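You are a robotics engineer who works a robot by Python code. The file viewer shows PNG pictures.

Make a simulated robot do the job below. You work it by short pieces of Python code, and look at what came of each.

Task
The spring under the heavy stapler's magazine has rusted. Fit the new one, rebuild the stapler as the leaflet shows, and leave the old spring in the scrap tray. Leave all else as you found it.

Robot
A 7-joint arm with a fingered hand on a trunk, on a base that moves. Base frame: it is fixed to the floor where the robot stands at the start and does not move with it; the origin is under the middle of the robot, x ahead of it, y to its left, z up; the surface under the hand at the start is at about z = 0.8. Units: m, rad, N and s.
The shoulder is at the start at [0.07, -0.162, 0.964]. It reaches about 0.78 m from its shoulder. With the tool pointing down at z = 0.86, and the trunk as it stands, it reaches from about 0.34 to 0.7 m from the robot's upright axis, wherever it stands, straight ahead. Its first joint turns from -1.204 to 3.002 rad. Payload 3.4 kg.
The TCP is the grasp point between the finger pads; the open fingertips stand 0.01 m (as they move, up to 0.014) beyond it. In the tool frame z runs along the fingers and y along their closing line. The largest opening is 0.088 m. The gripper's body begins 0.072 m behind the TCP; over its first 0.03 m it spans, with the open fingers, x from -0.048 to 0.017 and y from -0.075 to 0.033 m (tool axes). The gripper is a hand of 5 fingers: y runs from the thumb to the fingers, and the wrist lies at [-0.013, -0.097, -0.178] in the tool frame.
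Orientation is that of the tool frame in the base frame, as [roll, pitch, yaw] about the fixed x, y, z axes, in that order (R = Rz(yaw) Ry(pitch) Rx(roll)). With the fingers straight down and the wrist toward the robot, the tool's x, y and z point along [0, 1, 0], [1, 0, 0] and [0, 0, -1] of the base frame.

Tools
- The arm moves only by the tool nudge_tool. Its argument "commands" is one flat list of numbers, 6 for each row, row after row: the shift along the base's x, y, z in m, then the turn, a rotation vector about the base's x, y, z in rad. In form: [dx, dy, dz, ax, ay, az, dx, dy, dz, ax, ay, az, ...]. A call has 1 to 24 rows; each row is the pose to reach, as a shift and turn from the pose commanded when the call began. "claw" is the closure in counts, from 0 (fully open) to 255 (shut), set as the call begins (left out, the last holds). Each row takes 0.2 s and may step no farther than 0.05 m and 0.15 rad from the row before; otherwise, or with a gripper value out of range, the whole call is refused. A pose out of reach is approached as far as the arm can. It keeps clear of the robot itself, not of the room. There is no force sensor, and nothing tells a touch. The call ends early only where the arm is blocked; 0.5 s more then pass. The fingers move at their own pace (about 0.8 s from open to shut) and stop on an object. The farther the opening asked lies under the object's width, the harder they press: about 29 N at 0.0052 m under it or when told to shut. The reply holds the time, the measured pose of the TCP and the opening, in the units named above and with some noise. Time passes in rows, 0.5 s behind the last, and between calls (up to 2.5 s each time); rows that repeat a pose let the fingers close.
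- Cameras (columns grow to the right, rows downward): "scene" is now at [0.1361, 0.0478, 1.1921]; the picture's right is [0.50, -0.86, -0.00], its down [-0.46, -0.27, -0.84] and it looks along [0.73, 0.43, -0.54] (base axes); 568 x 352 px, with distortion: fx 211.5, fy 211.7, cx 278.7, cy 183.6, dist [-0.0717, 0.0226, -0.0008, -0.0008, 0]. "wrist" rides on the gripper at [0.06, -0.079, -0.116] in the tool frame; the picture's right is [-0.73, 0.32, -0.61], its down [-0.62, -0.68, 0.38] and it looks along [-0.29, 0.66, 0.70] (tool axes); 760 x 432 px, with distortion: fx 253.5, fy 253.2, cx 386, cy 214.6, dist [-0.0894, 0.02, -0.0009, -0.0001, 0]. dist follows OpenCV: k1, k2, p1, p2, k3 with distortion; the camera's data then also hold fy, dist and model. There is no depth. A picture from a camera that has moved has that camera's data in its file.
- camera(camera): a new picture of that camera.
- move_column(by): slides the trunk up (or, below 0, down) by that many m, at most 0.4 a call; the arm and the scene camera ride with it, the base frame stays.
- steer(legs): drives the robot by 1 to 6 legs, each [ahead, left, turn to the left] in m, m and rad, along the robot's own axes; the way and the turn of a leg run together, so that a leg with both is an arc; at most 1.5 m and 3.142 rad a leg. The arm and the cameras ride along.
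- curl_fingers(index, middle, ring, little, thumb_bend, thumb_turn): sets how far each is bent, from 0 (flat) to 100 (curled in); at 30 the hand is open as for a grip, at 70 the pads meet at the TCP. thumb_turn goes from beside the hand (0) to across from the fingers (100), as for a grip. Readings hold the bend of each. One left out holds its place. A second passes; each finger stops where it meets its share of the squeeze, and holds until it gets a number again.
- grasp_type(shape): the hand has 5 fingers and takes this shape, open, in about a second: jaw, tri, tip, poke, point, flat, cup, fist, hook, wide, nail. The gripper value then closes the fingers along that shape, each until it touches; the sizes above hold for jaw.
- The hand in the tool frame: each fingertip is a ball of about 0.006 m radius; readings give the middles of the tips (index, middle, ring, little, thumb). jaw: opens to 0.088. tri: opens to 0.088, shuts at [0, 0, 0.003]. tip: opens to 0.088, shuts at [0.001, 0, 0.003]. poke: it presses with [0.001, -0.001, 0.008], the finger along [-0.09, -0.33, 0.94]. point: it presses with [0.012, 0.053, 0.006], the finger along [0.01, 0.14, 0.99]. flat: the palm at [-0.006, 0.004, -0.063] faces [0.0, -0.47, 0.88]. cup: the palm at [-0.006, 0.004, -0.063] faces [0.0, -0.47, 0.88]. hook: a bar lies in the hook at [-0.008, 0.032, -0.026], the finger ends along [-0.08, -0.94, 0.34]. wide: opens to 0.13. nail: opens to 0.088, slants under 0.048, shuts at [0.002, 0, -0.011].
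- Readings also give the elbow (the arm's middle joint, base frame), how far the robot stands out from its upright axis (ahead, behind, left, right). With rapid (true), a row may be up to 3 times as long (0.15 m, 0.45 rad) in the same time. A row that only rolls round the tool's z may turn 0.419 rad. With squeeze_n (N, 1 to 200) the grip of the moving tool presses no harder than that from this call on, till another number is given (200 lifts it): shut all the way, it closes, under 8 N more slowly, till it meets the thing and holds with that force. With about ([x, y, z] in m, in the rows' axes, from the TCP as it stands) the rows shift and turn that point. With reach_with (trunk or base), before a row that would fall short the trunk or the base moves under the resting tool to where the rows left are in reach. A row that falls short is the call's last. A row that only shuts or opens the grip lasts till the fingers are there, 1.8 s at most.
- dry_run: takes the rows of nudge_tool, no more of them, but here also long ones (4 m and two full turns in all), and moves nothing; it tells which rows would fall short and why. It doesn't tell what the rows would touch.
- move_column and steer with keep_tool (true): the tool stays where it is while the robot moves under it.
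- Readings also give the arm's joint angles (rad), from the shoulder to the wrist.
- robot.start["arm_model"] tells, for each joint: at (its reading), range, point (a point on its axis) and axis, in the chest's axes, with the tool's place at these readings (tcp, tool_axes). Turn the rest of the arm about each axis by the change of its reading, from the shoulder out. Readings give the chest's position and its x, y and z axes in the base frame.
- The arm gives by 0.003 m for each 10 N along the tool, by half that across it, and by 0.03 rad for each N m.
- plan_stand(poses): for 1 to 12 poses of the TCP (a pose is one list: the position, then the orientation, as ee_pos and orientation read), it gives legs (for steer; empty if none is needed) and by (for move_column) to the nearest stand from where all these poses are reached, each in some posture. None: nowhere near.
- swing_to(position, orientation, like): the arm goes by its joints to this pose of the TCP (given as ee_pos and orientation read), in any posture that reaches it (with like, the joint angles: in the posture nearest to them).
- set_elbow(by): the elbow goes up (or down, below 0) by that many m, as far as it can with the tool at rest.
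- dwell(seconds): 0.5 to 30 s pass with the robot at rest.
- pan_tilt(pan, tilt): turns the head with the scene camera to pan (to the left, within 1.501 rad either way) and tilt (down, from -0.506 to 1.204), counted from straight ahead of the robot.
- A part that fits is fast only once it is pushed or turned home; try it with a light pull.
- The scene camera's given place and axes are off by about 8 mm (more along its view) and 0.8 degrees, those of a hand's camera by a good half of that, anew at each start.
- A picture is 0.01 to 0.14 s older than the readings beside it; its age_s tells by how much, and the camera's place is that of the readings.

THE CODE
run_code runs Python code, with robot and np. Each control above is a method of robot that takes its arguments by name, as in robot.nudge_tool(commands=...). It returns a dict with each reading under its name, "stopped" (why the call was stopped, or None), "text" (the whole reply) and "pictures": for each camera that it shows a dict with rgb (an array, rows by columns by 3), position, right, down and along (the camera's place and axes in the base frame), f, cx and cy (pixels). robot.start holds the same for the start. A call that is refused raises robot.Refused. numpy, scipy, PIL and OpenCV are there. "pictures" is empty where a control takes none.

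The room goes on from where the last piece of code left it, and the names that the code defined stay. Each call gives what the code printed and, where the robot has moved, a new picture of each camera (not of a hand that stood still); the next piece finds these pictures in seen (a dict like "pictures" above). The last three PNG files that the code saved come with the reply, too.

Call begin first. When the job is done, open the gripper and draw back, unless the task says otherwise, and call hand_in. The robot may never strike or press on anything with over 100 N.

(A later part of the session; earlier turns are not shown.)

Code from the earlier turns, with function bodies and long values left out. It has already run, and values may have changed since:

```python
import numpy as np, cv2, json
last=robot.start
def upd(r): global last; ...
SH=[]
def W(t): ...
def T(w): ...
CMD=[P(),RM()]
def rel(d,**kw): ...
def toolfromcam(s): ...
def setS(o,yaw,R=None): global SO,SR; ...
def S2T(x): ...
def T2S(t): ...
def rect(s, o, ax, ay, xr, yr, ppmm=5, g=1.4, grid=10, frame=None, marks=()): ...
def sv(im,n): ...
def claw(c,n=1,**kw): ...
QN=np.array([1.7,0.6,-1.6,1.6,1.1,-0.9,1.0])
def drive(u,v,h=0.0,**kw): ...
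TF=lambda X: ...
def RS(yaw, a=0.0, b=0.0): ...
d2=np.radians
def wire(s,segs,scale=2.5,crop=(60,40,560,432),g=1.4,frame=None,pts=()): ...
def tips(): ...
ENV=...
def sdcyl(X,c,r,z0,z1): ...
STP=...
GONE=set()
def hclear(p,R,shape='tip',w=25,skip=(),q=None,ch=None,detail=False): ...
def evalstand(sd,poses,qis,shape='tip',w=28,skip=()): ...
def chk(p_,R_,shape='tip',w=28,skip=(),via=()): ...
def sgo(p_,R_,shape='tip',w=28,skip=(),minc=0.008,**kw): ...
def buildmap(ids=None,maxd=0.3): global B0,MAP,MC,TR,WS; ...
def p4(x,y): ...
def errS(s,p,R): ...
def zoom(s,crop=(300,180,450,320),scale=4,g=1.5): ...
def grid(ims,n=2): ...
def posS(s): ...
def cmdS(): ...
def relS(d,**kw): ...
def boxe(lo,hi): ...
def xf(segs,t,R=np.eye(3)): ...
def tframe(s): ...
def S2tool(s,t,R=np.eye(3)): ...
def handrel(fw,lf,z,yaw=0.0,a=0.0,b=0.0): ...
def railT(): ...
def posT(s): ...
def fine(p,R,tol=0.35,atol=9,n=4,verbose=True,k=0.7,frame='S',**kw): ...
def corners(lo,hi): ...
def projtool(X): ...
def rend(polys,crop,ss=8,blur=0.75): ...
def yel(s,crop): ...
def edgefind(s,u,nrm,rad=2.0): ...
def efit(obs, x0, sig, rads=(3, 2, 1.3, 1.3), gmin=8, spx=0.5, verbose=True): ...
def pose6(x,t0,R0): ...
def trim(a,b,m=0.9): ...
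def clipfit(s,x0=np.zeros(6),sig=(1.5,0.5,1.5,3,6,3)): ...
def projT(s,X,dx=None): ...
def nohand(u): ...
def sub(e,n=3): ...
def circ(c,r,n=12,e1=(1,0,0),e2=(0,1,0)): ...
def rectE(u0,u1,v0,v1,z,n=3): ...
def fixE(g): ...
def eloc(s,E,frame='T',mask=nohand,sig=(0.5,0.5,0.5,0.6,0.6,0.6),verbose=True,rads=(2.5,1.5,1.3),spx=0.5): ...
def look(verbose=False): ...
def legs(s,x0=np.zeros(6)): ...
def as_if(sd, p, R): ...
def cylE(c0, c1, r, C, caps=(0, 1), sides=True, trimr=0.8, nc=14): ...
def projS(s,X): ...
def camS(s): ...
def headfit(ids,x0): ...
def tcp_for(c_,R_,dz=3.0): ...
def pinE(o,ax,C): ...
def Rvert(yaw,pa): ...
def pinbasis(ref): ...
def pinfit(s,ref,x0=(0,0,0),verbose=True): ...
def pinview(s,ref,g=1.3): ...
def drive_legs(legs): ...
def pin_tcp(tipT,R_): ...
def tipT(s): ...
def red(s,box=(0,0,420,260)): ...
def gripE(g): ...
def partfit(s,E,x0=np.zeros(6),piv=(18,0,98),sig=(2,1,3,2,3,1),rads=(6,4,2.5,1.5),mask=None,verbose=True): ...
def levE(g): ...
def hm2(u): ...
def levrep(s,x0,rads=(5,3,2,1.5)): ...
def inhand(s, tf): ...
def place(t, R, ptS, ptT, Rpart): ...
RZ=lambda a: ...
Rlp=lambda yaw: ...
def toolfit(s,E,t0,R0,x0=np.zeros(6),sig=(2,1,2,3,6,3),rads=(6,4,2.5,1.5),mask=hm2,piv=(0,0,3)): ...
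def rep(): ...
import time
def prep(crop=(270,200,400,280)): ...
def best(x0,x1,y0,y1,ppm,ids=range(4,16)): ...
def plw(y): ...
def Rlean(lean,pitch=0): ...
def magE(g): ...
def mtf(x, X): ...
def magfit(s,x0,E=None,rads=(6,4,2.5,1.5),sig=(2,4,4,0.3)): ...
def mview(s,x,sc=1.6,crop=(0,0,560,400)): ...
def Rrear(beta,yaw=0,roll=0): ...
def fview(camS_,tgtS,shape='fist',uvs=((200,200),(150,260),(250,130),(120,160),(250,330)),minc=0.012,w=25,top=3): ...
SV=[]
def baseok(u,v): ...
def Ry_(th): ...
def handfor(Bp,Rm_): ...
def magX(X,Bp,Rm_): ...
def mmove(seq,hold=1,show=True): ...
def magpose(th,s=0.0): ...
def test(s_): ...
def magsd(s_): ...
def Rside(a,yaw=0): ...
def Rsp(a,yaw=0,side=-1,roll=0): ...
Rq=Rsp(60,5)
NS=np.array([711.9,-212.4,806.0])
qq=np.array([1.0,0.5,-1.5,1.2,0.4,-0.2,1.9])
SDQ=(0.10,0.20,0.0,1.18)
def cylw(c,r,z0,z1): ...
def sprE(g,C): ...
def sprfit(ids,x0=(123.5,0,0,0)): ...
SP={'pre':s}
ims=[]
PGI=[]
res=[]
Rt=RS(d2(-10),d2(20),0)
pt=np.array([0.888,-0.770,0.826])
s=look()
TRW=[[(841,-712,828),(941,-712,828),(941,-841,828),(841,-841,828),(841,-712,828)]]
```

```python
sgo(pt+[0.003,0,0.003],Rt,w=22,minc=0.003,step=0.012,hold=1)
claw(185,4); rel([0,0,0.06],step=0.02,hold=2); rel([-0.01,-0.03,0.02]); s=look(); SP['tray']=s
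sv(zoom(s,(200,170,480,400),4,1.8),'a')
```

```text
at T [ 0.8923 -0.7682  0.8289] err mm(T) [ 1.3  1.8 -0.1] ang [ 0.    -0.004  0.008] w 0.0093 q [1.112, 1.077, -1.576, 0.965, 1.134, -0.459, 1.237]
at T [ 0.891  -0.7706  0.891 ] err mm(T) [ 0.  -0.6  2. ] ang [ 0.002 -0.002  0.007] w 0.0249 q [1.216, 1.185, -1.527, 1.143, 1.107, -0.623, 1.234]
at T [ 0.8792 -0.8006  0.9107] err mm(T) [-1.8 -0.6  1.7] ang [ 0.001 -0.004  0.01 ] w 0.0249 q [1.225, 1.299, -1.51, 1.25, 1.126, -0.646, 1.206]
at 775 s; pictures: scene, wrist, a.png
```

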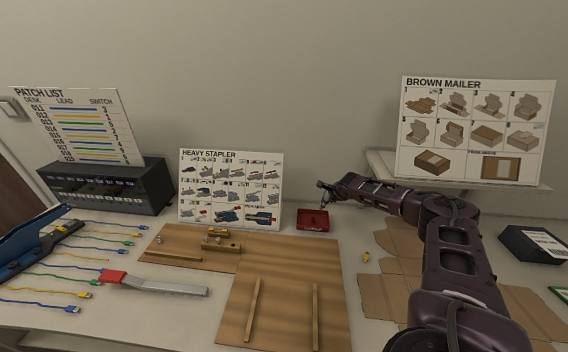

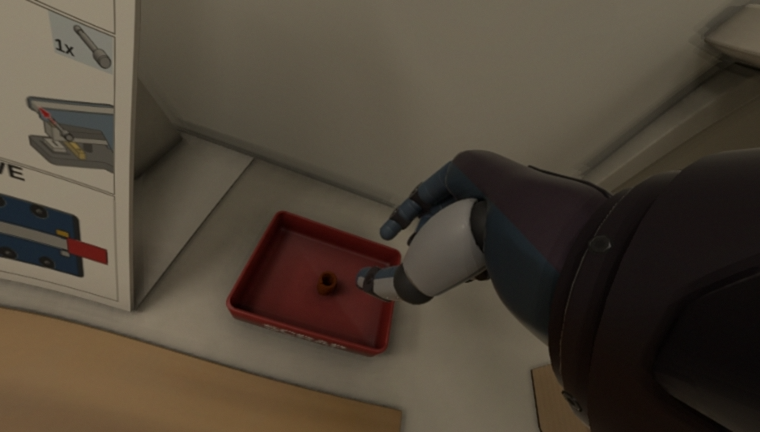

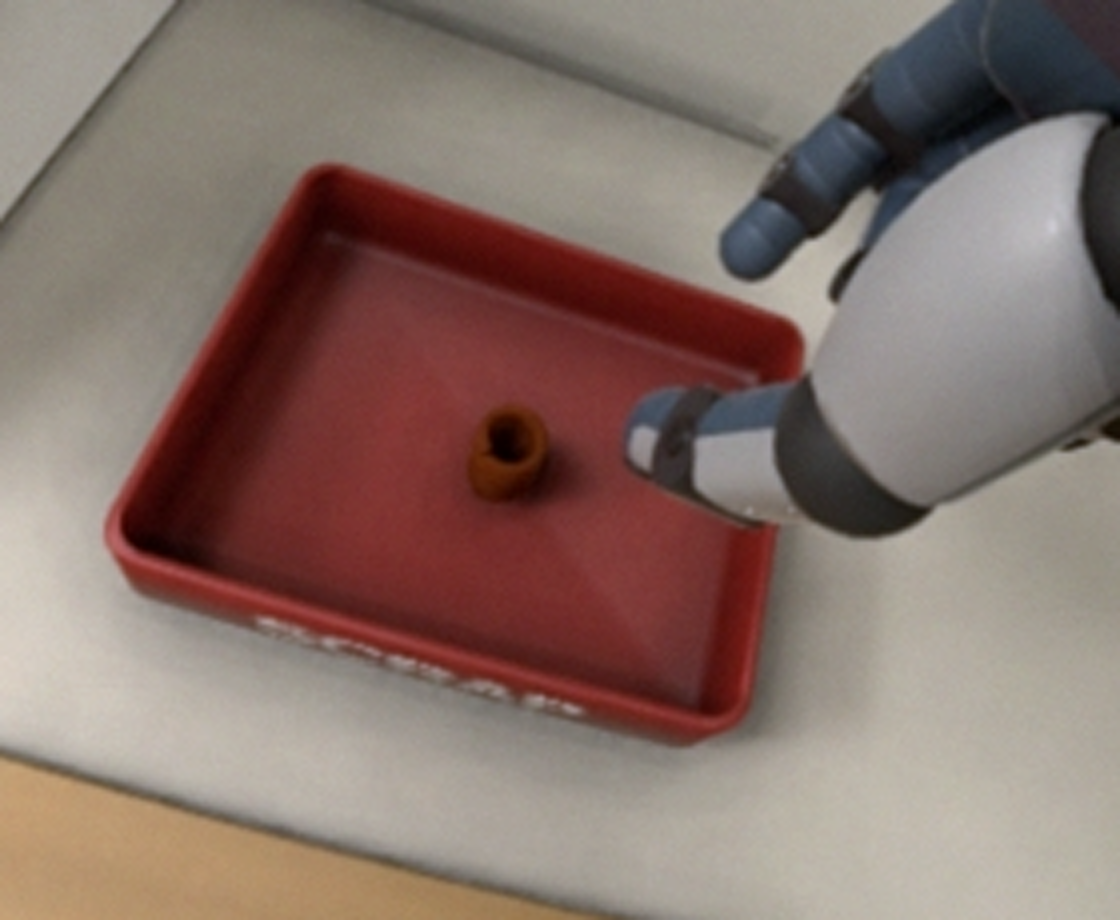

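```python
sgo(np.array([0.70,-0.72,0.99]),Rt,w=24)
for a in (53,55,57):
    for yaw in (5,8,11):
        R=Rsp(a,yaw); print(a,yaw,hclear(tcp_for([123,0,36],R),R,'tip',19,skip=('peg',),detail=True),hclear(tcp_for([123,0,47.5],R),R,'tip',11,skip=('peg',),detail=True))
for yaw in (-20,-10,0,10,20):
    R=RS(d2(yaw),d2(55)); p=(NS+[0,0,16.5])/1000-R@[0,0,0.003]; print(yaw,hclear(p,R,'tip',24,skip=('nspring',),detail=True),[round(evalstand(sd,[(p,R),(p+[0,0,0.1],R)],[qq])[0],2) for sd in [(0.11,-0.2,0,1.18),(0.11,-0.1,0,1.18),(0.11,-0.25,0.2,1.18)]])
```

```text
at T [ 0.6997 -0.7228  0.9901] err mm(T) [-0.3 -2.8  0.1] ang [0.    0.001 0.004] w 0.0249 q [1.276, 1.485, -1.37, 2.21, 0.803, -1.269, 1.848]
53 5 {'guide': np.float64(2.1), 'plR': np.float64(2.6), 'mag': np.float64(2.6), 'base': np.float64(9.5)} {'plR': np.float64(0.2), 'mag': np.float64(6.4), 'guide': np.float64(11.7), 'plL': np.float64(16.7)}
53 8 {'guide': np.float64(1.1), 'mag': np.float64(3.8), 'plR': np.float64(4.1), 'base': np.float64(9.5)} {'plR': np.float64(1.3), 'mag': np.float64(7.4), 'guide': np.float64(11.2), 'plL': np.float64(17.4)}
53 11 {'guide': np.float64(0.3), 'mag': np.float64(5.0), 'plR': np.float64(5.2), 'base': np.float64(9.5)} {'plR': np.float64(1.0), 'mag': np.float64(8.4), 'guide': np.float64(10.8), 'plL': np.float64(18.1)}
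55 5 {'guide': np.float64(1.4), 'mag': np.float64(2.8), 'plR': np.float64(3.2), 'plugs': np.float64(8.7)} {'plR': np.float64(0.8), 'mag': np.float64(6.5), 'guide': np.float64(10.4), 'plL': np.float64(16.8)}
55 8 {'guide': np.float64(0.3), 'mag': np.float64(3.9), 'plR': np.float64(4.6), 'plugs': np.float64(8.7)} {'plR': np.float64(2.2), 'mag': np.float64(7.5), 'guide': np.float64(9.9), 'plL': np.float64(17.6)}
55 11 {'guide': np.float64(-0.7), 'mag': np.float64(5.2), 'plR': np.float64(5.5), 'plugs': np.float64(8.7)} {'plR': np.float64(1.9), 'mag': np.float64(8.6), 'guide': np.float64(9.5), 'plL': np.float64(18.1)}
57 5 {'guide': np.float64(0.7), 'mag': np.float64(2.9), 'plR': np.float64(3.7), 'plugs': np.float64(6.9)} {'plR': np.float64(1.4), 'mag': np.float64(6.6), 'guide': np.float64(9.2), 'plL': np.float64(17.0)}
57 8 {'guide': np.float64(-0.5), 'mag': np.float64(4.1), 'plR': np.float64(4.9), 'plugs': np.float64(6.9)} {'plR': np.float64(2.5), 'mag': np.float64(7.6), 'guide': np.float64(8.6), 'base': np.float64(17.4)}
57 11 {'guide': np.float64(-1.6), 'mag': np.float64(5.4), 'plR': np.float64(5.8), 'plugs': np.float64(6.9)} {'plR': np.float64(2.9), 'guide': np.float64(8.2), 'mag': np.float64(8.7), 'base': np.float64(16.6)}
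-20 {'board': np.float64(2.2), 'table': np.float64(7.2), 'rail': np.float64(9.1), 'lever': np.float64(26.0)} [0.45, 0.45, 0.45]
-10 {'board': np.float64(2.2), 'table': np.float64(7.2), 'rail': np.float64(9.8), 'lever': np.float64(31.3)} [0.45, 0.45, 0.45]
0 {'board': np.float64(2.2), 'table': np.float64(7.2), 'rail': np.float64(11.3), 'lever': np.float64(43.9)} [0.45, np.float64(0.39), 0.45]
10 {'board': np.float64(2.2), 'table': np.float64(7.2), 'rail': np.float64(13.5), 'pin1': np.float64(29.9)} [np.float64(0.4), np.float64(0.42), 0.45]
20 {'board': np.float64(2.2), 'table': np.float64(7.2), 'pin1': np.float64(10.9), 'rail': np.float64(16.6)} [np.float64(0.34), np.float64(-1.07), np.float64(0.4)]
at 778 s; pictures: scene, wrist
```

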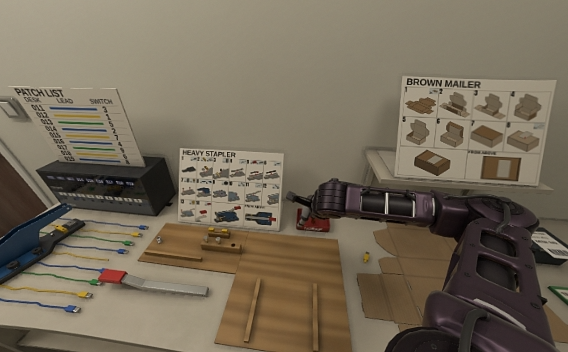

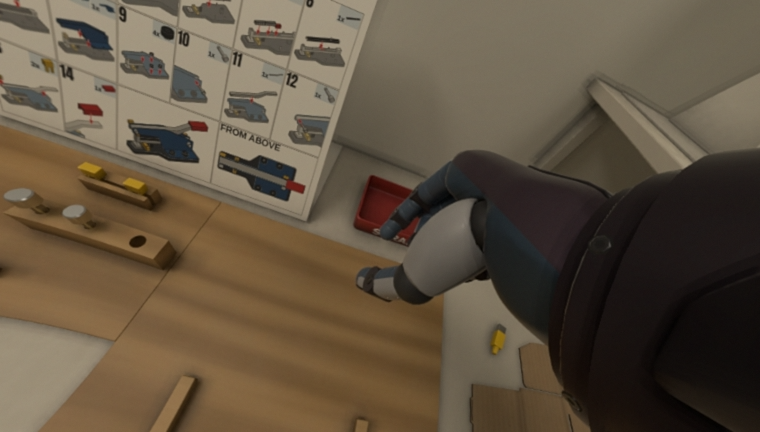

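```python
Rq2=Rsp(55,7); Rn=Rq2.copy(); SDN=(0.11,-0.2,0.0)
pn=(NS+[0,0,16.5])/1000-Rn@[0,0,0.003]
p,R=as_if(SDN,pn+[-0.08,-0.08,0.18],Rn); print(p,chk(p,R)); sgo(p,R,w=24)
drive(0.11,-0.75,0.0); drive(*SDN); upd(robot.pan_tilt(pan=0.0,tilt=0.72))
claw(175); NI=[]
for d in ([0,-0.04,0.07],[0.025,-0.04,0.03],[-0.012,-0.035,0.025],[0,-0.025,0.008]):
    sgo(pn+d,Rn,w=27,minc=0.003,hold=1,quiet=True); s=look(); NI.append(s['id']); print(s['id'],s['n'])
def camT(s): return T(s['position'])*1000
def sprET(g,C):
    E=list(cylE([g[0],g[1],g[2]+1.4],[g[0],g[1],g[2]+21.8],7.55,C,caps=(),trimr=1.5))
    return np.array(E)
g=efit([(SH[i],(lambda s:lambda g:projT(s,sprET(g,camT(s)).reshape(-1,3)).reshape(-1,2,2))(SH[i]),None) for i in NI+[205,190]],NS,[1.5,1.5,0.1],rads=(2.5,2,1.5),gmin=5)
ims=[]
for i in NI:
    u=projT(SH[i],[NS+[0,0,12]])[0].astype(int); ims.append(wire(SH[i],list(sprET(g,camT(SH[i])))+cylw(g[:2],7.7,807.4,827.8),7,(u[0]-35,u[1]-35,u[0]+35,u[1]+35),g=1.6,frame=TF))
sv(grid(ims,2),'a')
```

```text
[ 0.5863 -0.4908  1.0042] ((np.float64(0.15789465079373805), 'lever'), np.float64(0.20589180833347398), array([ 1.2333,  1.1038, -1.4721,  2.0312,  0.8043, -0.4304,  1.7846]))
at T [ 0.5837 -0.4927  1.0041] err mm(T) [-2.5 -1.9 -0.1] ang [0.003 0.    0.001] w 0.0249 q [1.218, 1.107, -1.461, 2.039, 0.787, -0.429, 1.792]
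base [ 0.109 -0.749 -0.013] stopped None tcp [ 0.6282 -0.8474  1.0043]
base [ 0.107 -0.202  0.007] stopped None tcp [ 0.6273 -0.2986  1.0049]
346 140
347 125
348 126
349 90
fit [ 712.35 -212.9   806.  ] sd [0.36 0.34 0.1 ] n 86 med 0.33
at 793 s; pictures: scene, wrist, a.png
```

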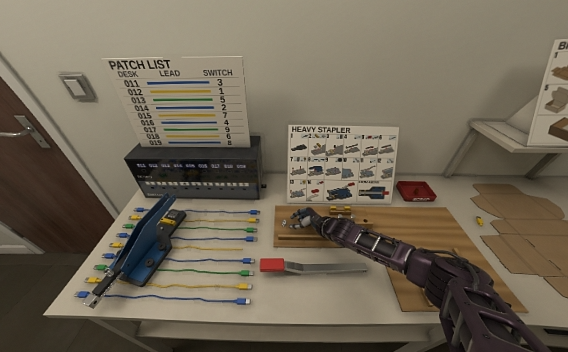

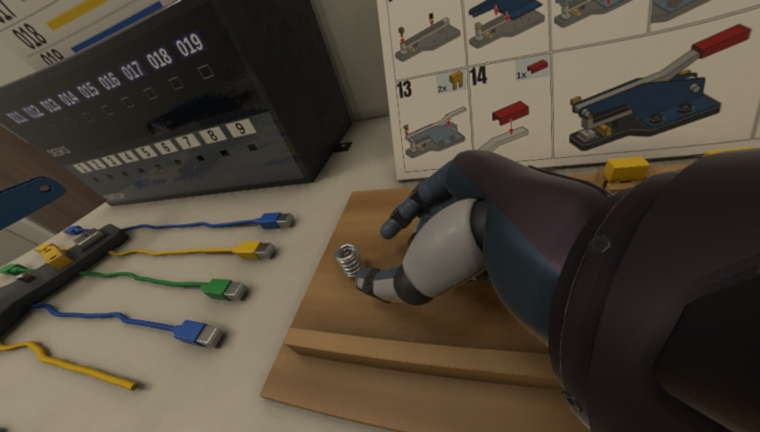

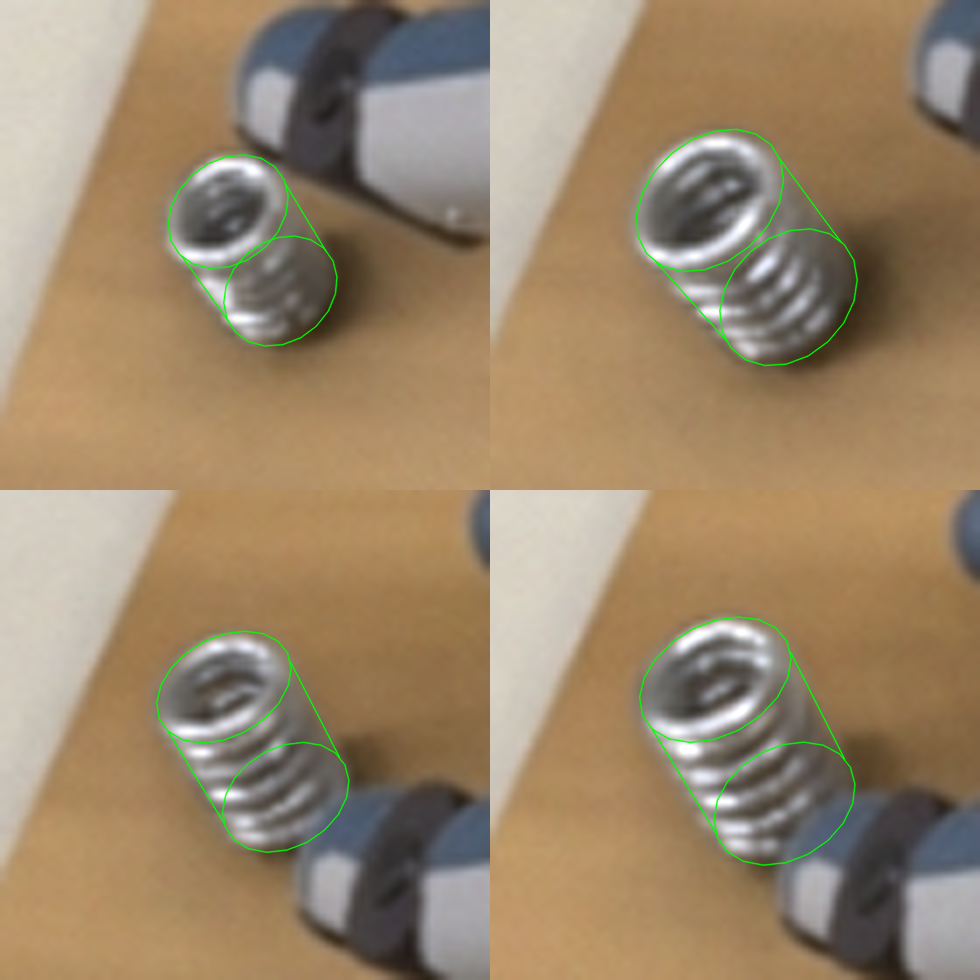

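```python
NS=np.array([712.35,-212.9,806.0]); pn=(NS+[0,0,16.5])/1000-Rn@np.array([0.4,-0.7,2.6])/1000
s=fine(pn+[0,-0.014,0.002],Rn,frame='T',n=2); s=fine(pn+[0,-0.005,0],Rn,frame='T',n=1); s=fine(pn,Rn,frame='T',n=3); SP['npre']=s
claw(200,2,squeeze_n=10); claw(255,3); tips(); s=look(); SP['n0']=s
def T2tool(s,X): tp,tR=toolfromcam(s); return tR.T@(W(np.array(X)/1000)-tp)*1000
so,st_=T2tool(s,NS),T2tool(s,NS+[0,0,23.2]); sa=(st_-so)/23.2; print(so,sa)
NW=cylw(NS,7.7,807.4,827.8)
ims=[wire(x,NW,6,(335,205,430,300),g=1.6,frame=TF) for x in (SP['npre'],s)]
rel([0,0,0.012],step=0.004,hold=1); s=look(); SP['n1']=s; tips()
NWt=[[T2tool(SP['n0'],x) for x in w_] for w_ in NW]
ims.append(wire(s,NWt,6,(335,205,430,300),g=1.6,frame=tframe(s)))
sv(grid(ims,3),'a')
```

```text
fine 350 n 85 errT [-2.99 -0.87 -0.7 ] [ 4.4  1.1 -0.8]
 fine 351 n 93 errT [0.98 0.19 0.54] [ 5.5  1.2 -0.7]
 fine 352 n 81 errT [ 1.04 -0.29  0.4 ] [ 4.7  0.7 -0.3]
 fine 353 n 85 errT [ 1.25  0.01 -0.14] [ 4.4  1.3 -0.9]
 fine 354 n 77 errT [ 0.25 -0.94  0.46] [ 4.6  1.  -0.8]
 fine 355 n 77 errT [-0.1   0.29 -0.59] [ 4.5  1.  -1.1]
w 0.0145 tips [[1.3, 10.9, 2.8], [-6.5, -1.8, -48.8], [-20.6, -4.1, -53.9], [-30.3, -5.3, -58.9], [0.1, -10.9, 2.0]]
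[-12.9291  -0.4684  11.4128] [ 0.8216 -0.0018 -0.5701]
at T [ 0.7127 -0.2146  0.8348] err mm(T) [ 0.   0.7 -0.9] ang [ 0.003  0.    -0.   ] w 0.0145 q [0.923, 0.557, -1.403, 1.297, 0.616, -0.175, 1.677]
w 0.0145 tips [[1.3, 10.9, 2.8], [-6.5, -1.8, -48.8], [-21.4, -4.4, -53.3], [-30.6, -5.5, -58.8], [0.1, -10.9, 2.0]]
at 800 s; pictures: scene, wrist, a.png
```

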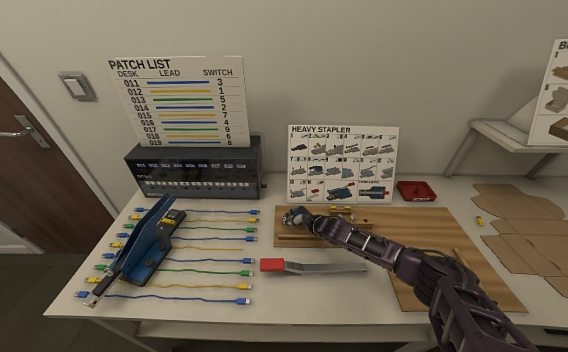

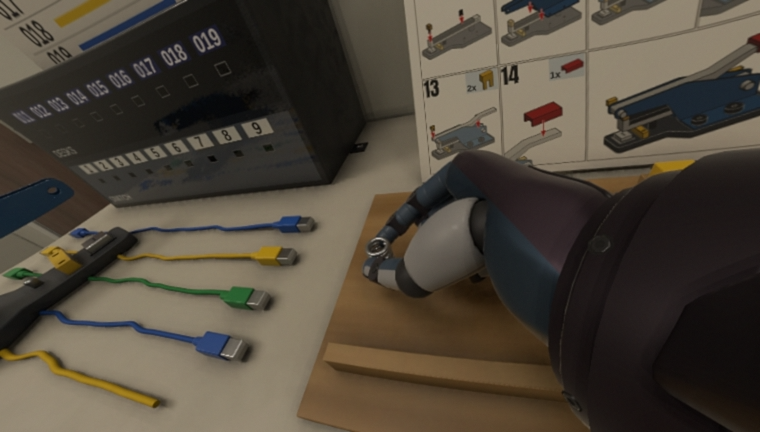

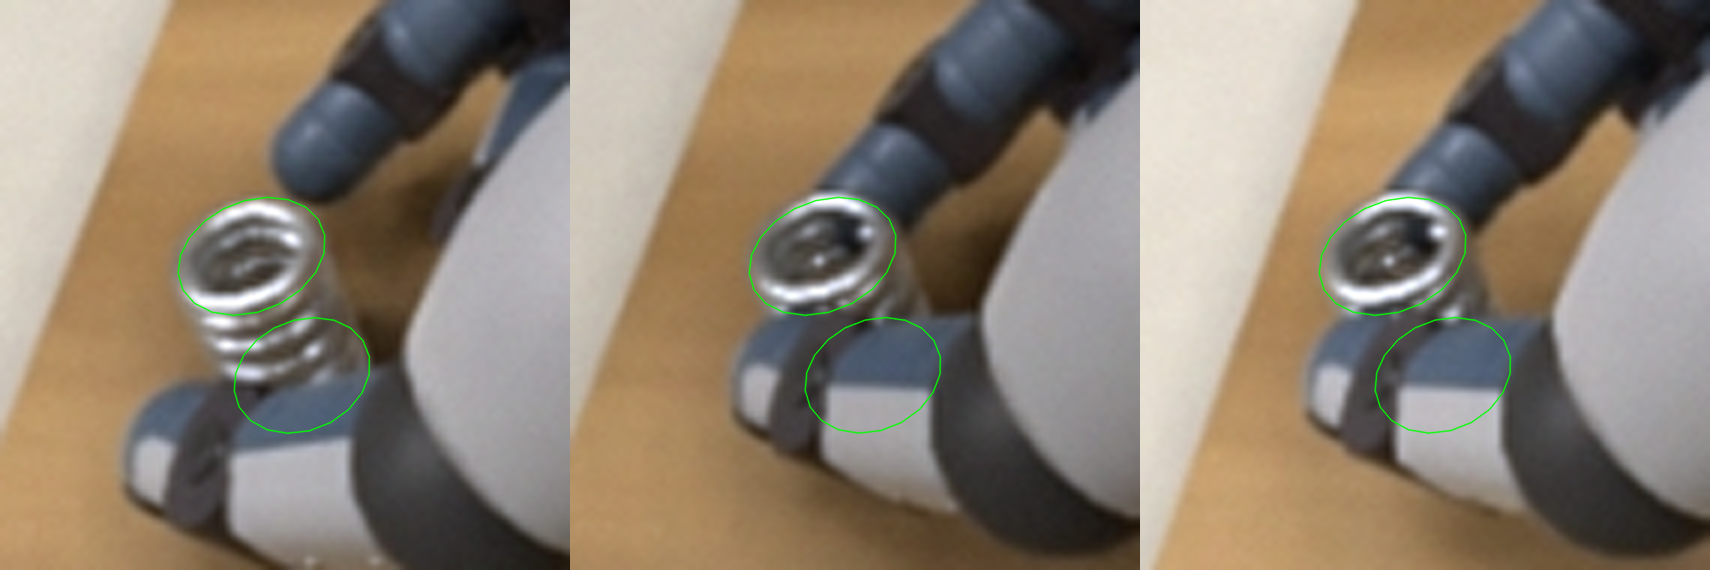

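```python
ENV.pop('nspring')
sgo(pn+[-0.08,-0.06,0.17],Rn,w=11,minc=0.005)
t0=time.time(); buildmap(maxd=0.15); print(time.time()-t0)
def pegE(g,C):
    x,y,r,zt=g; E=list(cylE([x,y,19.3],[x,y,zt-2],r,C,caps=(0,),trimr=0.8,nc=8))
    d=np.array([x-C[0],y-C[1]]); a0=np.arctan2(d[1],d[0]); a_=a0+np.linspace(-0.9,0.9,5); Pp=np.c_[x+(r-1.0)*np.cos(a_),y+(r-1.0)*np.sin(a_),np.full(5,zt-0.6)]
    return np.array(E+[[Pp[i],Pp[i+1]] for i in range(4)])
ids=[338,339,340,341,342,343]
gP=efit([(SH[i],(lambda s:lambda g:projS(s,pegE(g,camS(s)).reshape(-1,3)).reshape(-1,2,2))(SH[i]),None) for i in ids],[122.8,-0.3,4.5,29],[1,1,0.3,1],rads=(2,1.5,1.3),gmin=4)
ims=[]
for i in ids+[349,350]:
    u=projS(SH[i],[123,0,25])[0].astype(int); ims.append(wire(SH[i],list(pegE(gP,camS(SH[i]))),9,(u[0]-20,u[1]-20,u[0]+20,u[1]+20),g=2.4))
sv(grid(ims,4),'a')
for i in (330,331): print(T2S(tframe(SH[i])(np.array(SH[i]['fingertips'])[[0,4]]*1000)).round(1))
```

```text
at T [ 0.6318 -0.2757  0.992 ] err mm(T) [-1.  -0.4 -1.7] ang [ 0.004  0.003 -0.004] w 0.0146 q [1.042, 1.011, -1.267, 2.021, 0.74, -0.532, 1.765]
map 303 shots 4063 pts 33857 obs, median 0.20418870446941587 prior res [0.87 0.84 0.78 0.66 0.66 0.75]
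495.16205859184265
fit [122.53  -0.49   4.4   30.13] sd [0.13 0.19 0.1  0.31] n 105 med 0.18
Traceback (most recent call last):
  File "code168", line 12, in <module>
    u=projS(SH[i],[123,0,25])[0].astype(int); ims.append(wire(SH[i],list(pegE(gP,camS(SH[i]))),9,(u[0]-20,u[1]-20,u[0]+20,u[1]+20),g=2.4))
                                                         ~~~~^^^^^^^^^^^^^^^^^^^^^^^^^^^^^^^^^^^^^^^^^^^^^^^^^^^^^^^^^^^^^^^^^^^^^^^^^^^^
  File "code34", line 13, in wire
    im=cv2.resize(enh(s['rgb'],g)[crop[1]:crop[3],crop[0]:crop[2]],None,fx=scale,fy=scale,interpolation=cv2.INTER_CUBIC)
cv2.error: OpenCV(4.12.0) /io/opencv/modules/imgproc/src/resize.cpp:4208: error: (-215:Assertion failed) !ssize.empty() in function 'resize'
at 802 s; pictures: scene, wrist
```

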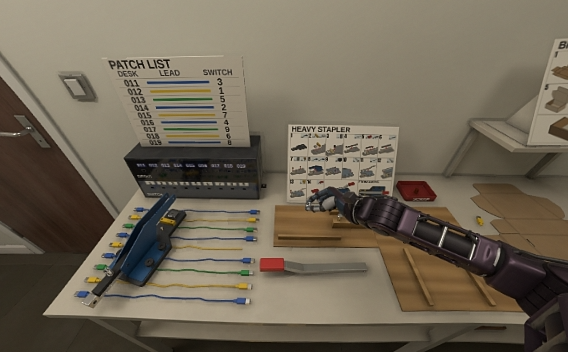

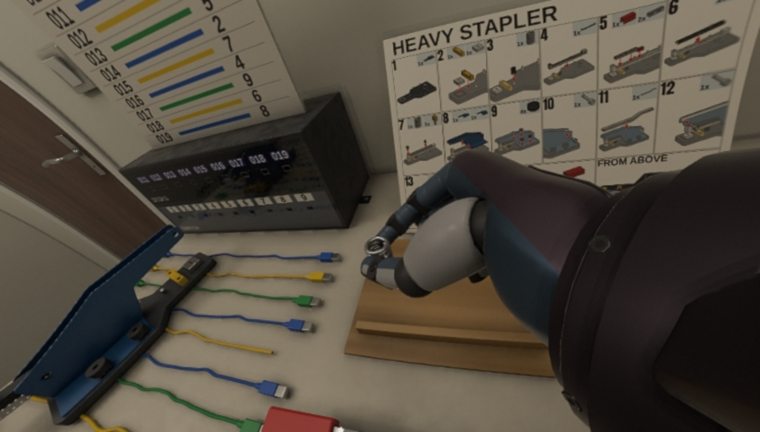

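```python
sv(grid(ims[:6],3),'b')
for i in (330,331): print(T2S(tframe(SH[i])(np.array(SH[i]['fingertips'])[[0,4]]*1000)).round(1))
so,st_=T2tool(SP['n0'],NS),T2tool(SP['n0'],NS+[0,0,23.2]); sa=(st_-so)/23.2
def ringE(c,ax,r=7.7,n=20):
    e1=np.cross(ax,[0,1,0]); e1/=np.linalg.norm(e1); e2=np.cross(ax,e1); a_=np.linspace(0,2*np.pi,n+1); Pp=c+r*(np.cos(a_)[:,None]*e1+np.sin(a_)[:,None]*e2); return np.array([[Pp[i],Pp[i+1]] for i in range(n)])
e1_=np.cross(sa,[0,1,0]); e1_/=np.linalg.norm(e1_)
def topfit(s,x0=(0,0)):
    return efit([(s,lambda x:projtool(ringE(so+sa*21.8+np.array([0,x[0],0])+e1_*x[1],sa).reshape(-1,3)).reshape(-1,2,2),None)],x0,(1,1),rads=(1.5,1.2,1),verbose=False)
for k in ('npre','n0','n1'): print(k,topfit(SP[k]).round(2))
drive(*SDQ[:3]); upd(robot.pan_tilt(pan=0.1,tilt=0.72))
def sprpose(b,off=np.zeros(3)): return S2T(b)-Rq2@(so+off)/1000
sgo(sprpose([123,-70,80]),Rq2,w=11); sgo(sprpose([123,-40,34]),Rq2,w=11,minc=0.004,hold=1); s=look(); print(s['n'],topfit(s).round(2)); tips()
sv(wire(s,list(pegE(gP,camS(s))),7,(310,205,430,310),g=1.8),'a')
```

```text
[[138.8   2.4  37.6]
 [105.1  -2.3  38. ]]
[[132.5   2.1  39.5]
 [111.1  -2.1  37.8]]
npre [-0.39  0.22]
n0 [0.1  0.17]
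n1 [ 0.35 -0.17]
base [0.099 0.196 0.005] stopped None tcp [0.6265 0.1278 0.9907]
at T [0.659  0.1391 0.8957] err mm(T) [ 2.9 -0.1 -1.3] ang [ 0.004 -0.003  0.003] w 0.0145 q [0.892, 0.838, -1.295, 1.707, 0.637, -0.332, 1.686]
at T [0.6657 0.1672 0.8498] err mm(T) [ 1.9 -1.  -1.2] ang [ 0.004  0.001 -0.   ] w 0.0145 q [0.791, 0.698, -1.248, 1.564, 0.536, -0.298, 1.677]
65 [0.65 0.39]
w 0.0145 tips [[1.3, 10.9, 2.8], [-6.5, -1.8, -48.8], [-21.5, -4.3, -54.9], [-30.6, -5.5, -58.8], [0.5, -10.8, 2.0]]
at 808 s; pictures: scene, wrist, b.png, a.png
```

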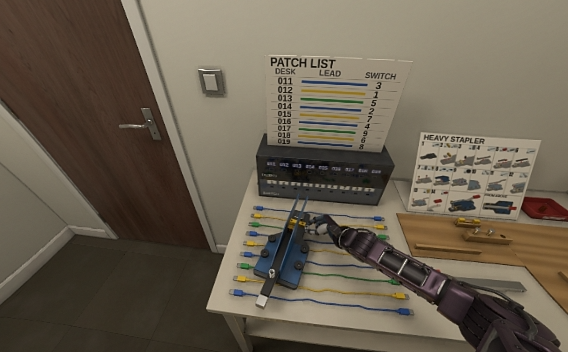

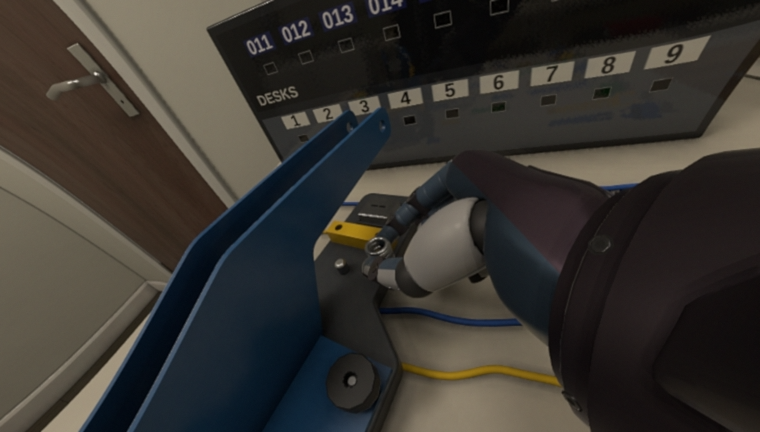

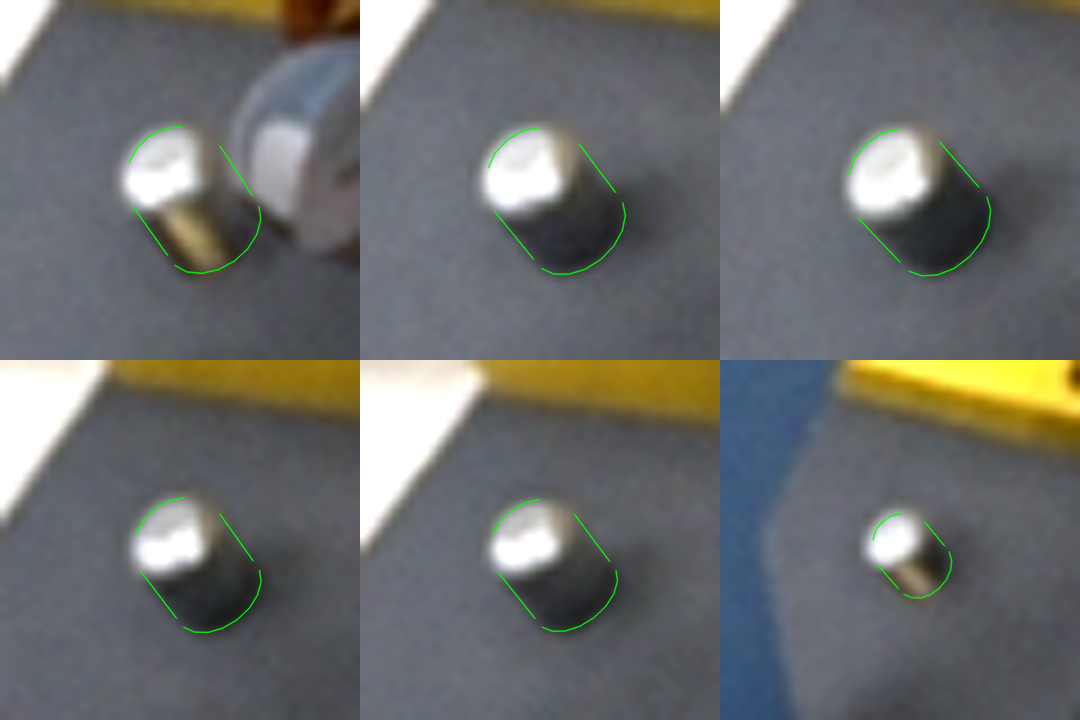

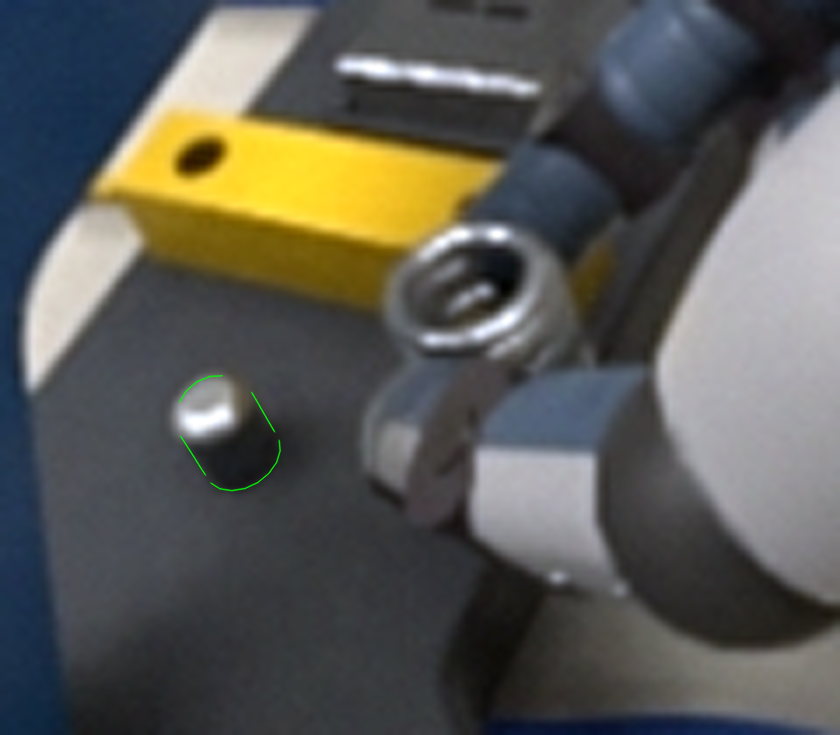

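```python
off=np.array([0,0.4,0]); PEG=np.array([122.55,-0.5,0])
s=fine(sprpose(PEG+[0,-14,32.5],off),Rq2,n=2); s=fine(sprpose(PEG+[0,0,32.3],off),Rq2,n=4,tol=0.3)
ims=[]
def srep():
    s=look(); b=T2S(tframe(s)(so+off)); print(s['id'],s['n'],'bottom',b.round(1),'cmd',T2S(T(CMD[0]+CMD[1]@(so+off)/1000)).round(1),'top',topfit(s,(0.5,0.2)).round(2),(np.array(last['fingertips'])[[0,4]]*1000).round(1).tolist())
    ims.append(zoom(s,(345,215,425,295),5,1.9)); return s
srep()
for dz in (2.5,2,2):
    relS([0,0,-dz],step=0.0015,hold=1,quiet=True); srep()
sv(grid(ims,4),'a')
```

```text
fine 359 n 60 errS [ 1.47 -0.53  0.58] [4.3 1.1 0.2]
 fine 360 n 58 errS [-0.13  0.39  0.26] [ 3.9  0.8 -0. ]
 fine 361 n 51 errS [-0.09 -0.26  0.16] [4.  1.3 0.7]
362 52 bottom [122.4  -0.7  32.4] cmd [122.5  -0.5  32.3] top [ 0.87 -0.18] [[1.3, 10.9, 2.8], [1.7, -11.6, 1.2]]
363 57 bottom [122.6  -0.   29.7] cmd [122.5  -0.5  29.8] top [ 0.57 -0.41] [[1.3, 10.9, 2.8], [1.3, -11.6, 2.4]]
364 47 bottom [121.9  -0.   28.7] cmd [122.5  -0.5  27.8] top [ 0.46 -0.39] [[1.3, 10.9, 2.8], [1.3, -11.6, 2.4]]
365 39 bottom [122.7  -0.5  26.1] cmd [122.5  -0.5  25.8] top [ 0.47 -0.42] [[1.3, 10.9, 2.8], [0.5, -10.9, 2.3]]
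at 812 s; pictures: scene, wrist, a.png
```

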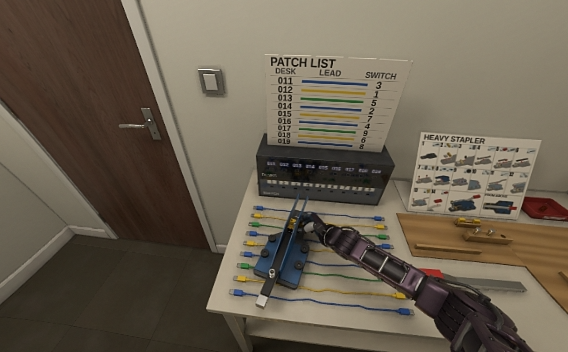

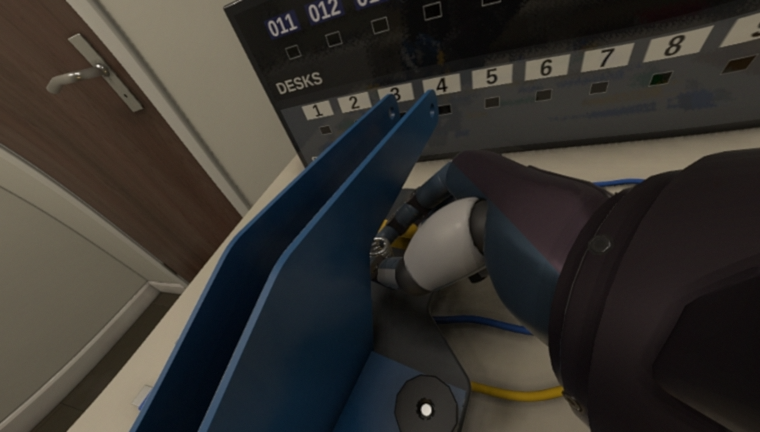

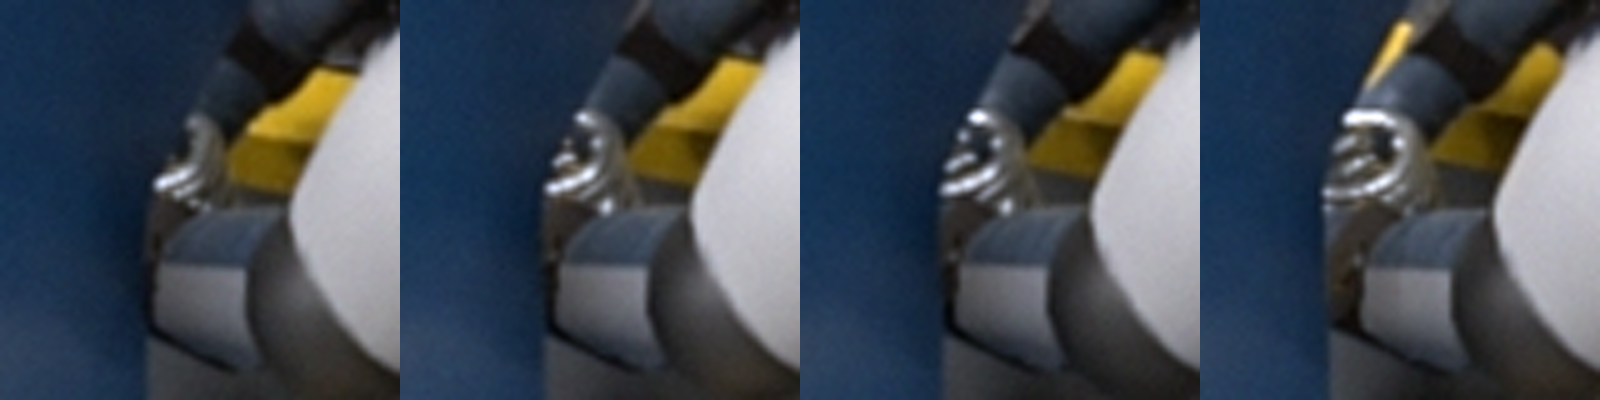

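```python
ims=[]
for dz in (3,3,1.5,1.5):
    relS([0,0,-dz],step=0.0015,hold=1,quiet=True); srep()
sv(grid(ims,4),'a')
```

```text
366 45 bottom [122.4  -0.6  23.5] cmd [122.5  -0.5  22.8] top [0.56 0.09] [[1.3, 10.9, 2.8], [0.5, -10.9, 2.3]]
367 51 bottom [122.9  -0.4  20.3] cmd [122.5  -0.5  19.8] top [0.53 0.21] [[1.3, 10.9, 2.8], [0.5, -10.9, 2.3]]
368 40 bottom [122.4  -0.6  19.1] cmd [122.5  -0.5  18.3] top [0.57 0.26] [[1.3, 10.9, 2.8], [0.5, -10.9, 2.3]]
369 37 bottom [122.3  -0.6  18. ] cmd [122.5  -0.5  16.8] top [0.83 0.63] [[1.3, 10.9, 2.8], [0.5, -10.9, 2.3]]
at 815 s; pictures: scene, wrist, a.png
```

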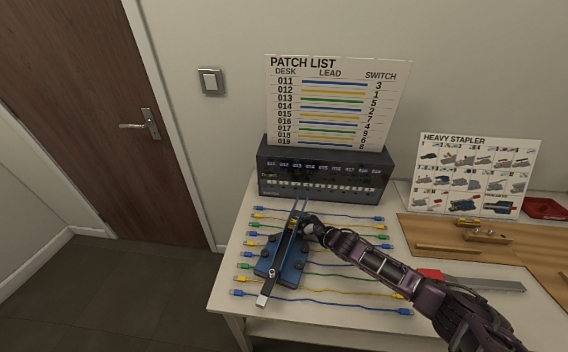

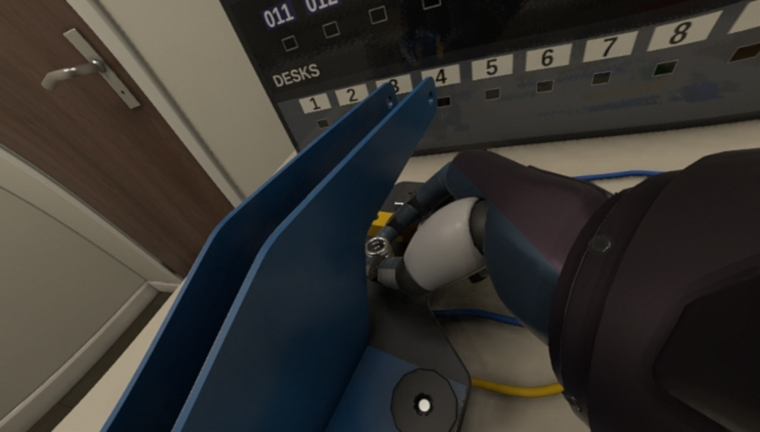

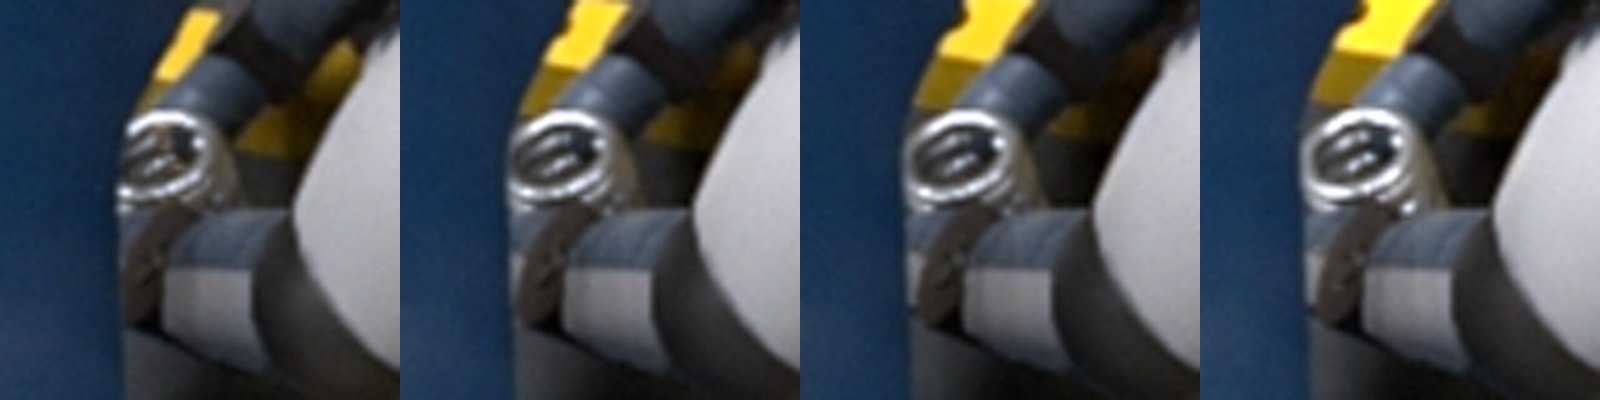

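```python
ims=[]
relS([0,0,-1.5],step=0.001,hold=2,quiet=True); srep()
relS([0,0,2.5],step=0.001,hold=1,quiet=True); srep()
claw(195,4); tips(); s=look(); ims.append(zoom(s,(345,215,425,295),5,1.9))
relS([0,0,1.5],quiet=True); relS([1,-16,1],step=0.004,quiet=True); relS([0,-25,6],step=0.008,hold=1,quiet=True); s=look(); SP['fitted']=s
sv(grid(ims,3),'b')
sv(wire(s,cylw(PEG,7.7,20.4,40.8),8,(305,215,405,305),g=1.8),'a')
```

```text
370 44 bottom [122.   -0.6  17.6] cmd [122.5  -0.5  15.3] top [0.3  0.07] [[1.3, 10.9, 2.8], [0.8, -11.0, 2.0]]
371 46 bottom [122.2  -0.7  17.8] cmd [122.5  -0.5  17.8] top [0.83 0.71] [[1.3, 10.9, 2.8], [-0.1, -11.0, 2.0]]
w 0.0234 tips [[-0.1, 15.9, 3.0], [-6.0, -4.2, -40.0], [-20.7, -6.7, -48.5], [-31.3, -6.1, -54.1], [-0.1, -17.3, 1.3]]
at 821 s; pictures: scene, wrist, b.png, a.png
```

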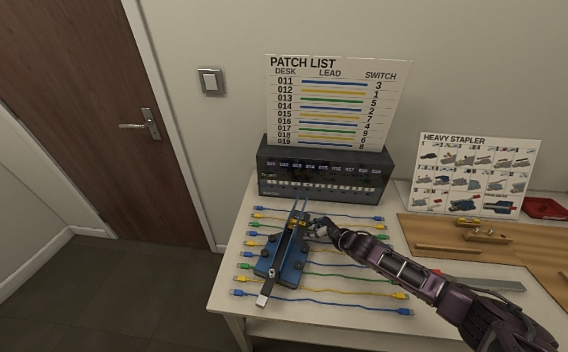

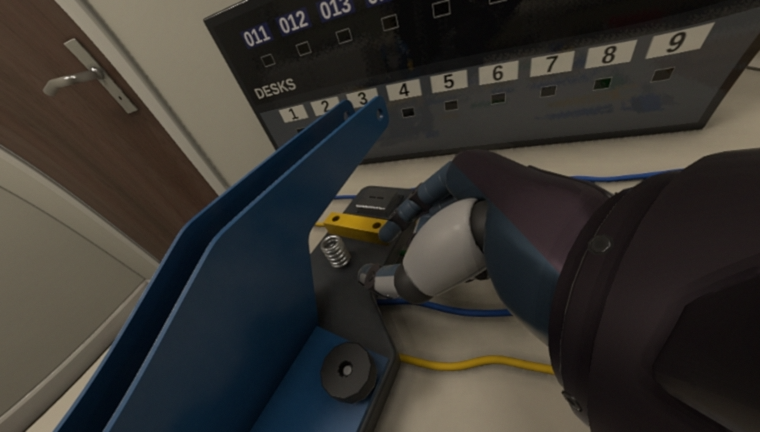

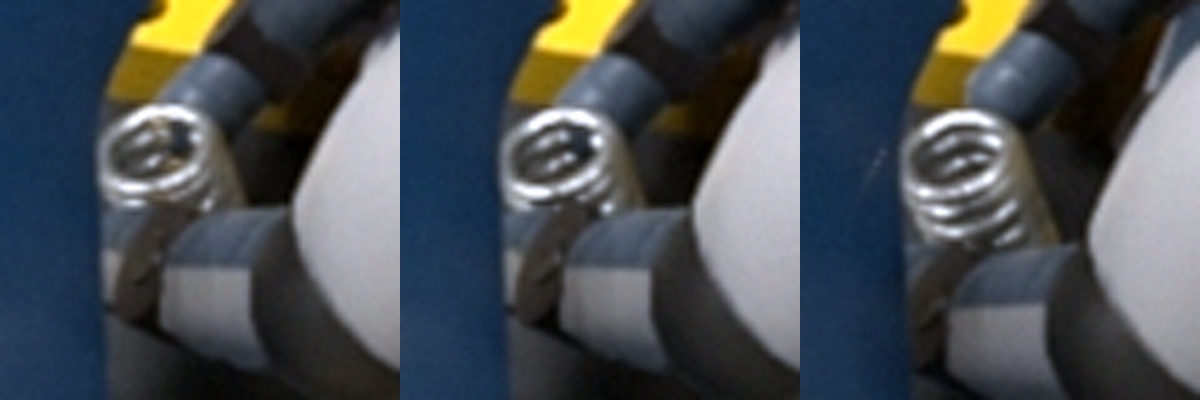

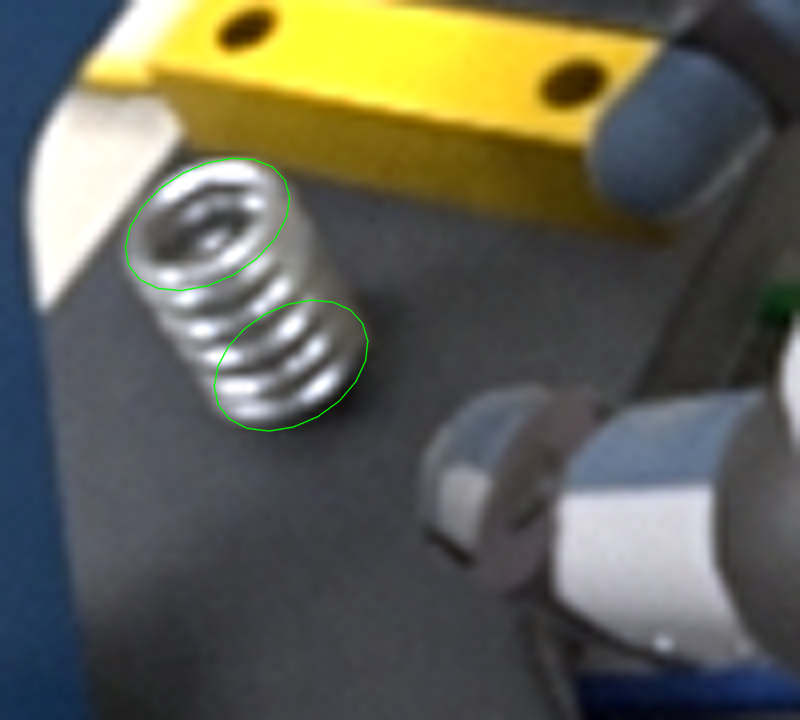

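```python
GONE.discard('spring'); STP['spring']=lambda X: sdcyl(X,(122.6,-0.5),7.7,19,42.2)
sgo(S2T([120,-130,130]),Rq2,w=24); upd(robot.grasp_type(shape='fist'))
o=fview([110,-135,65],[123,0,36],top=2,minc=0.012)[0]
sgo(o[1],o[2],'fist',hold=1); s=look(); print(s['id'],s['n']); SV.append(s['id'])
sv(np.hstack([rect(SH[i],[0,0,0],[1,0,0],[0,0,1],(75,165),(10,75),9,g=2.2,grid=5) for i in (287,s['id'])]),'a')
```

```text
at T [0.6357 0.0854 0.9301] err mm(T) [-1.9  1.3  0.1] ang [ 0.006  0.001 -0.   ] w 0.0239 q [1.009, 1.049, -1.403, 1.843, 0.768, -0.271, 1.665]
[110, -135, 65] [236. -46.  38.] [ 0.87  0.36 -1.16  0.65  0.12  0.57  1.08] -0.35 (120, 160) (np.float64(0.014809518603690439), 'plugs') 0.4
[110, -135, 65] [235. -39.  66.] [ 0.82  0.36 -0.98  0.73 -0.05  0.63  0.92] -0.6 (120, 160) (np.float64(0.012961900469837875), 'plR') 0.48
at T [0.7696 0.1368 0.8377] err mm(T) [-2.1  0.7  0.1] ang [ 0.002  0.002 -0.001] w 0.0 q [0.86, 0.38, -1.164, 0.695, 0.133, 0.548, 1.07]
374 89
at 827 s; pictures: scene, wrist, a.png
```

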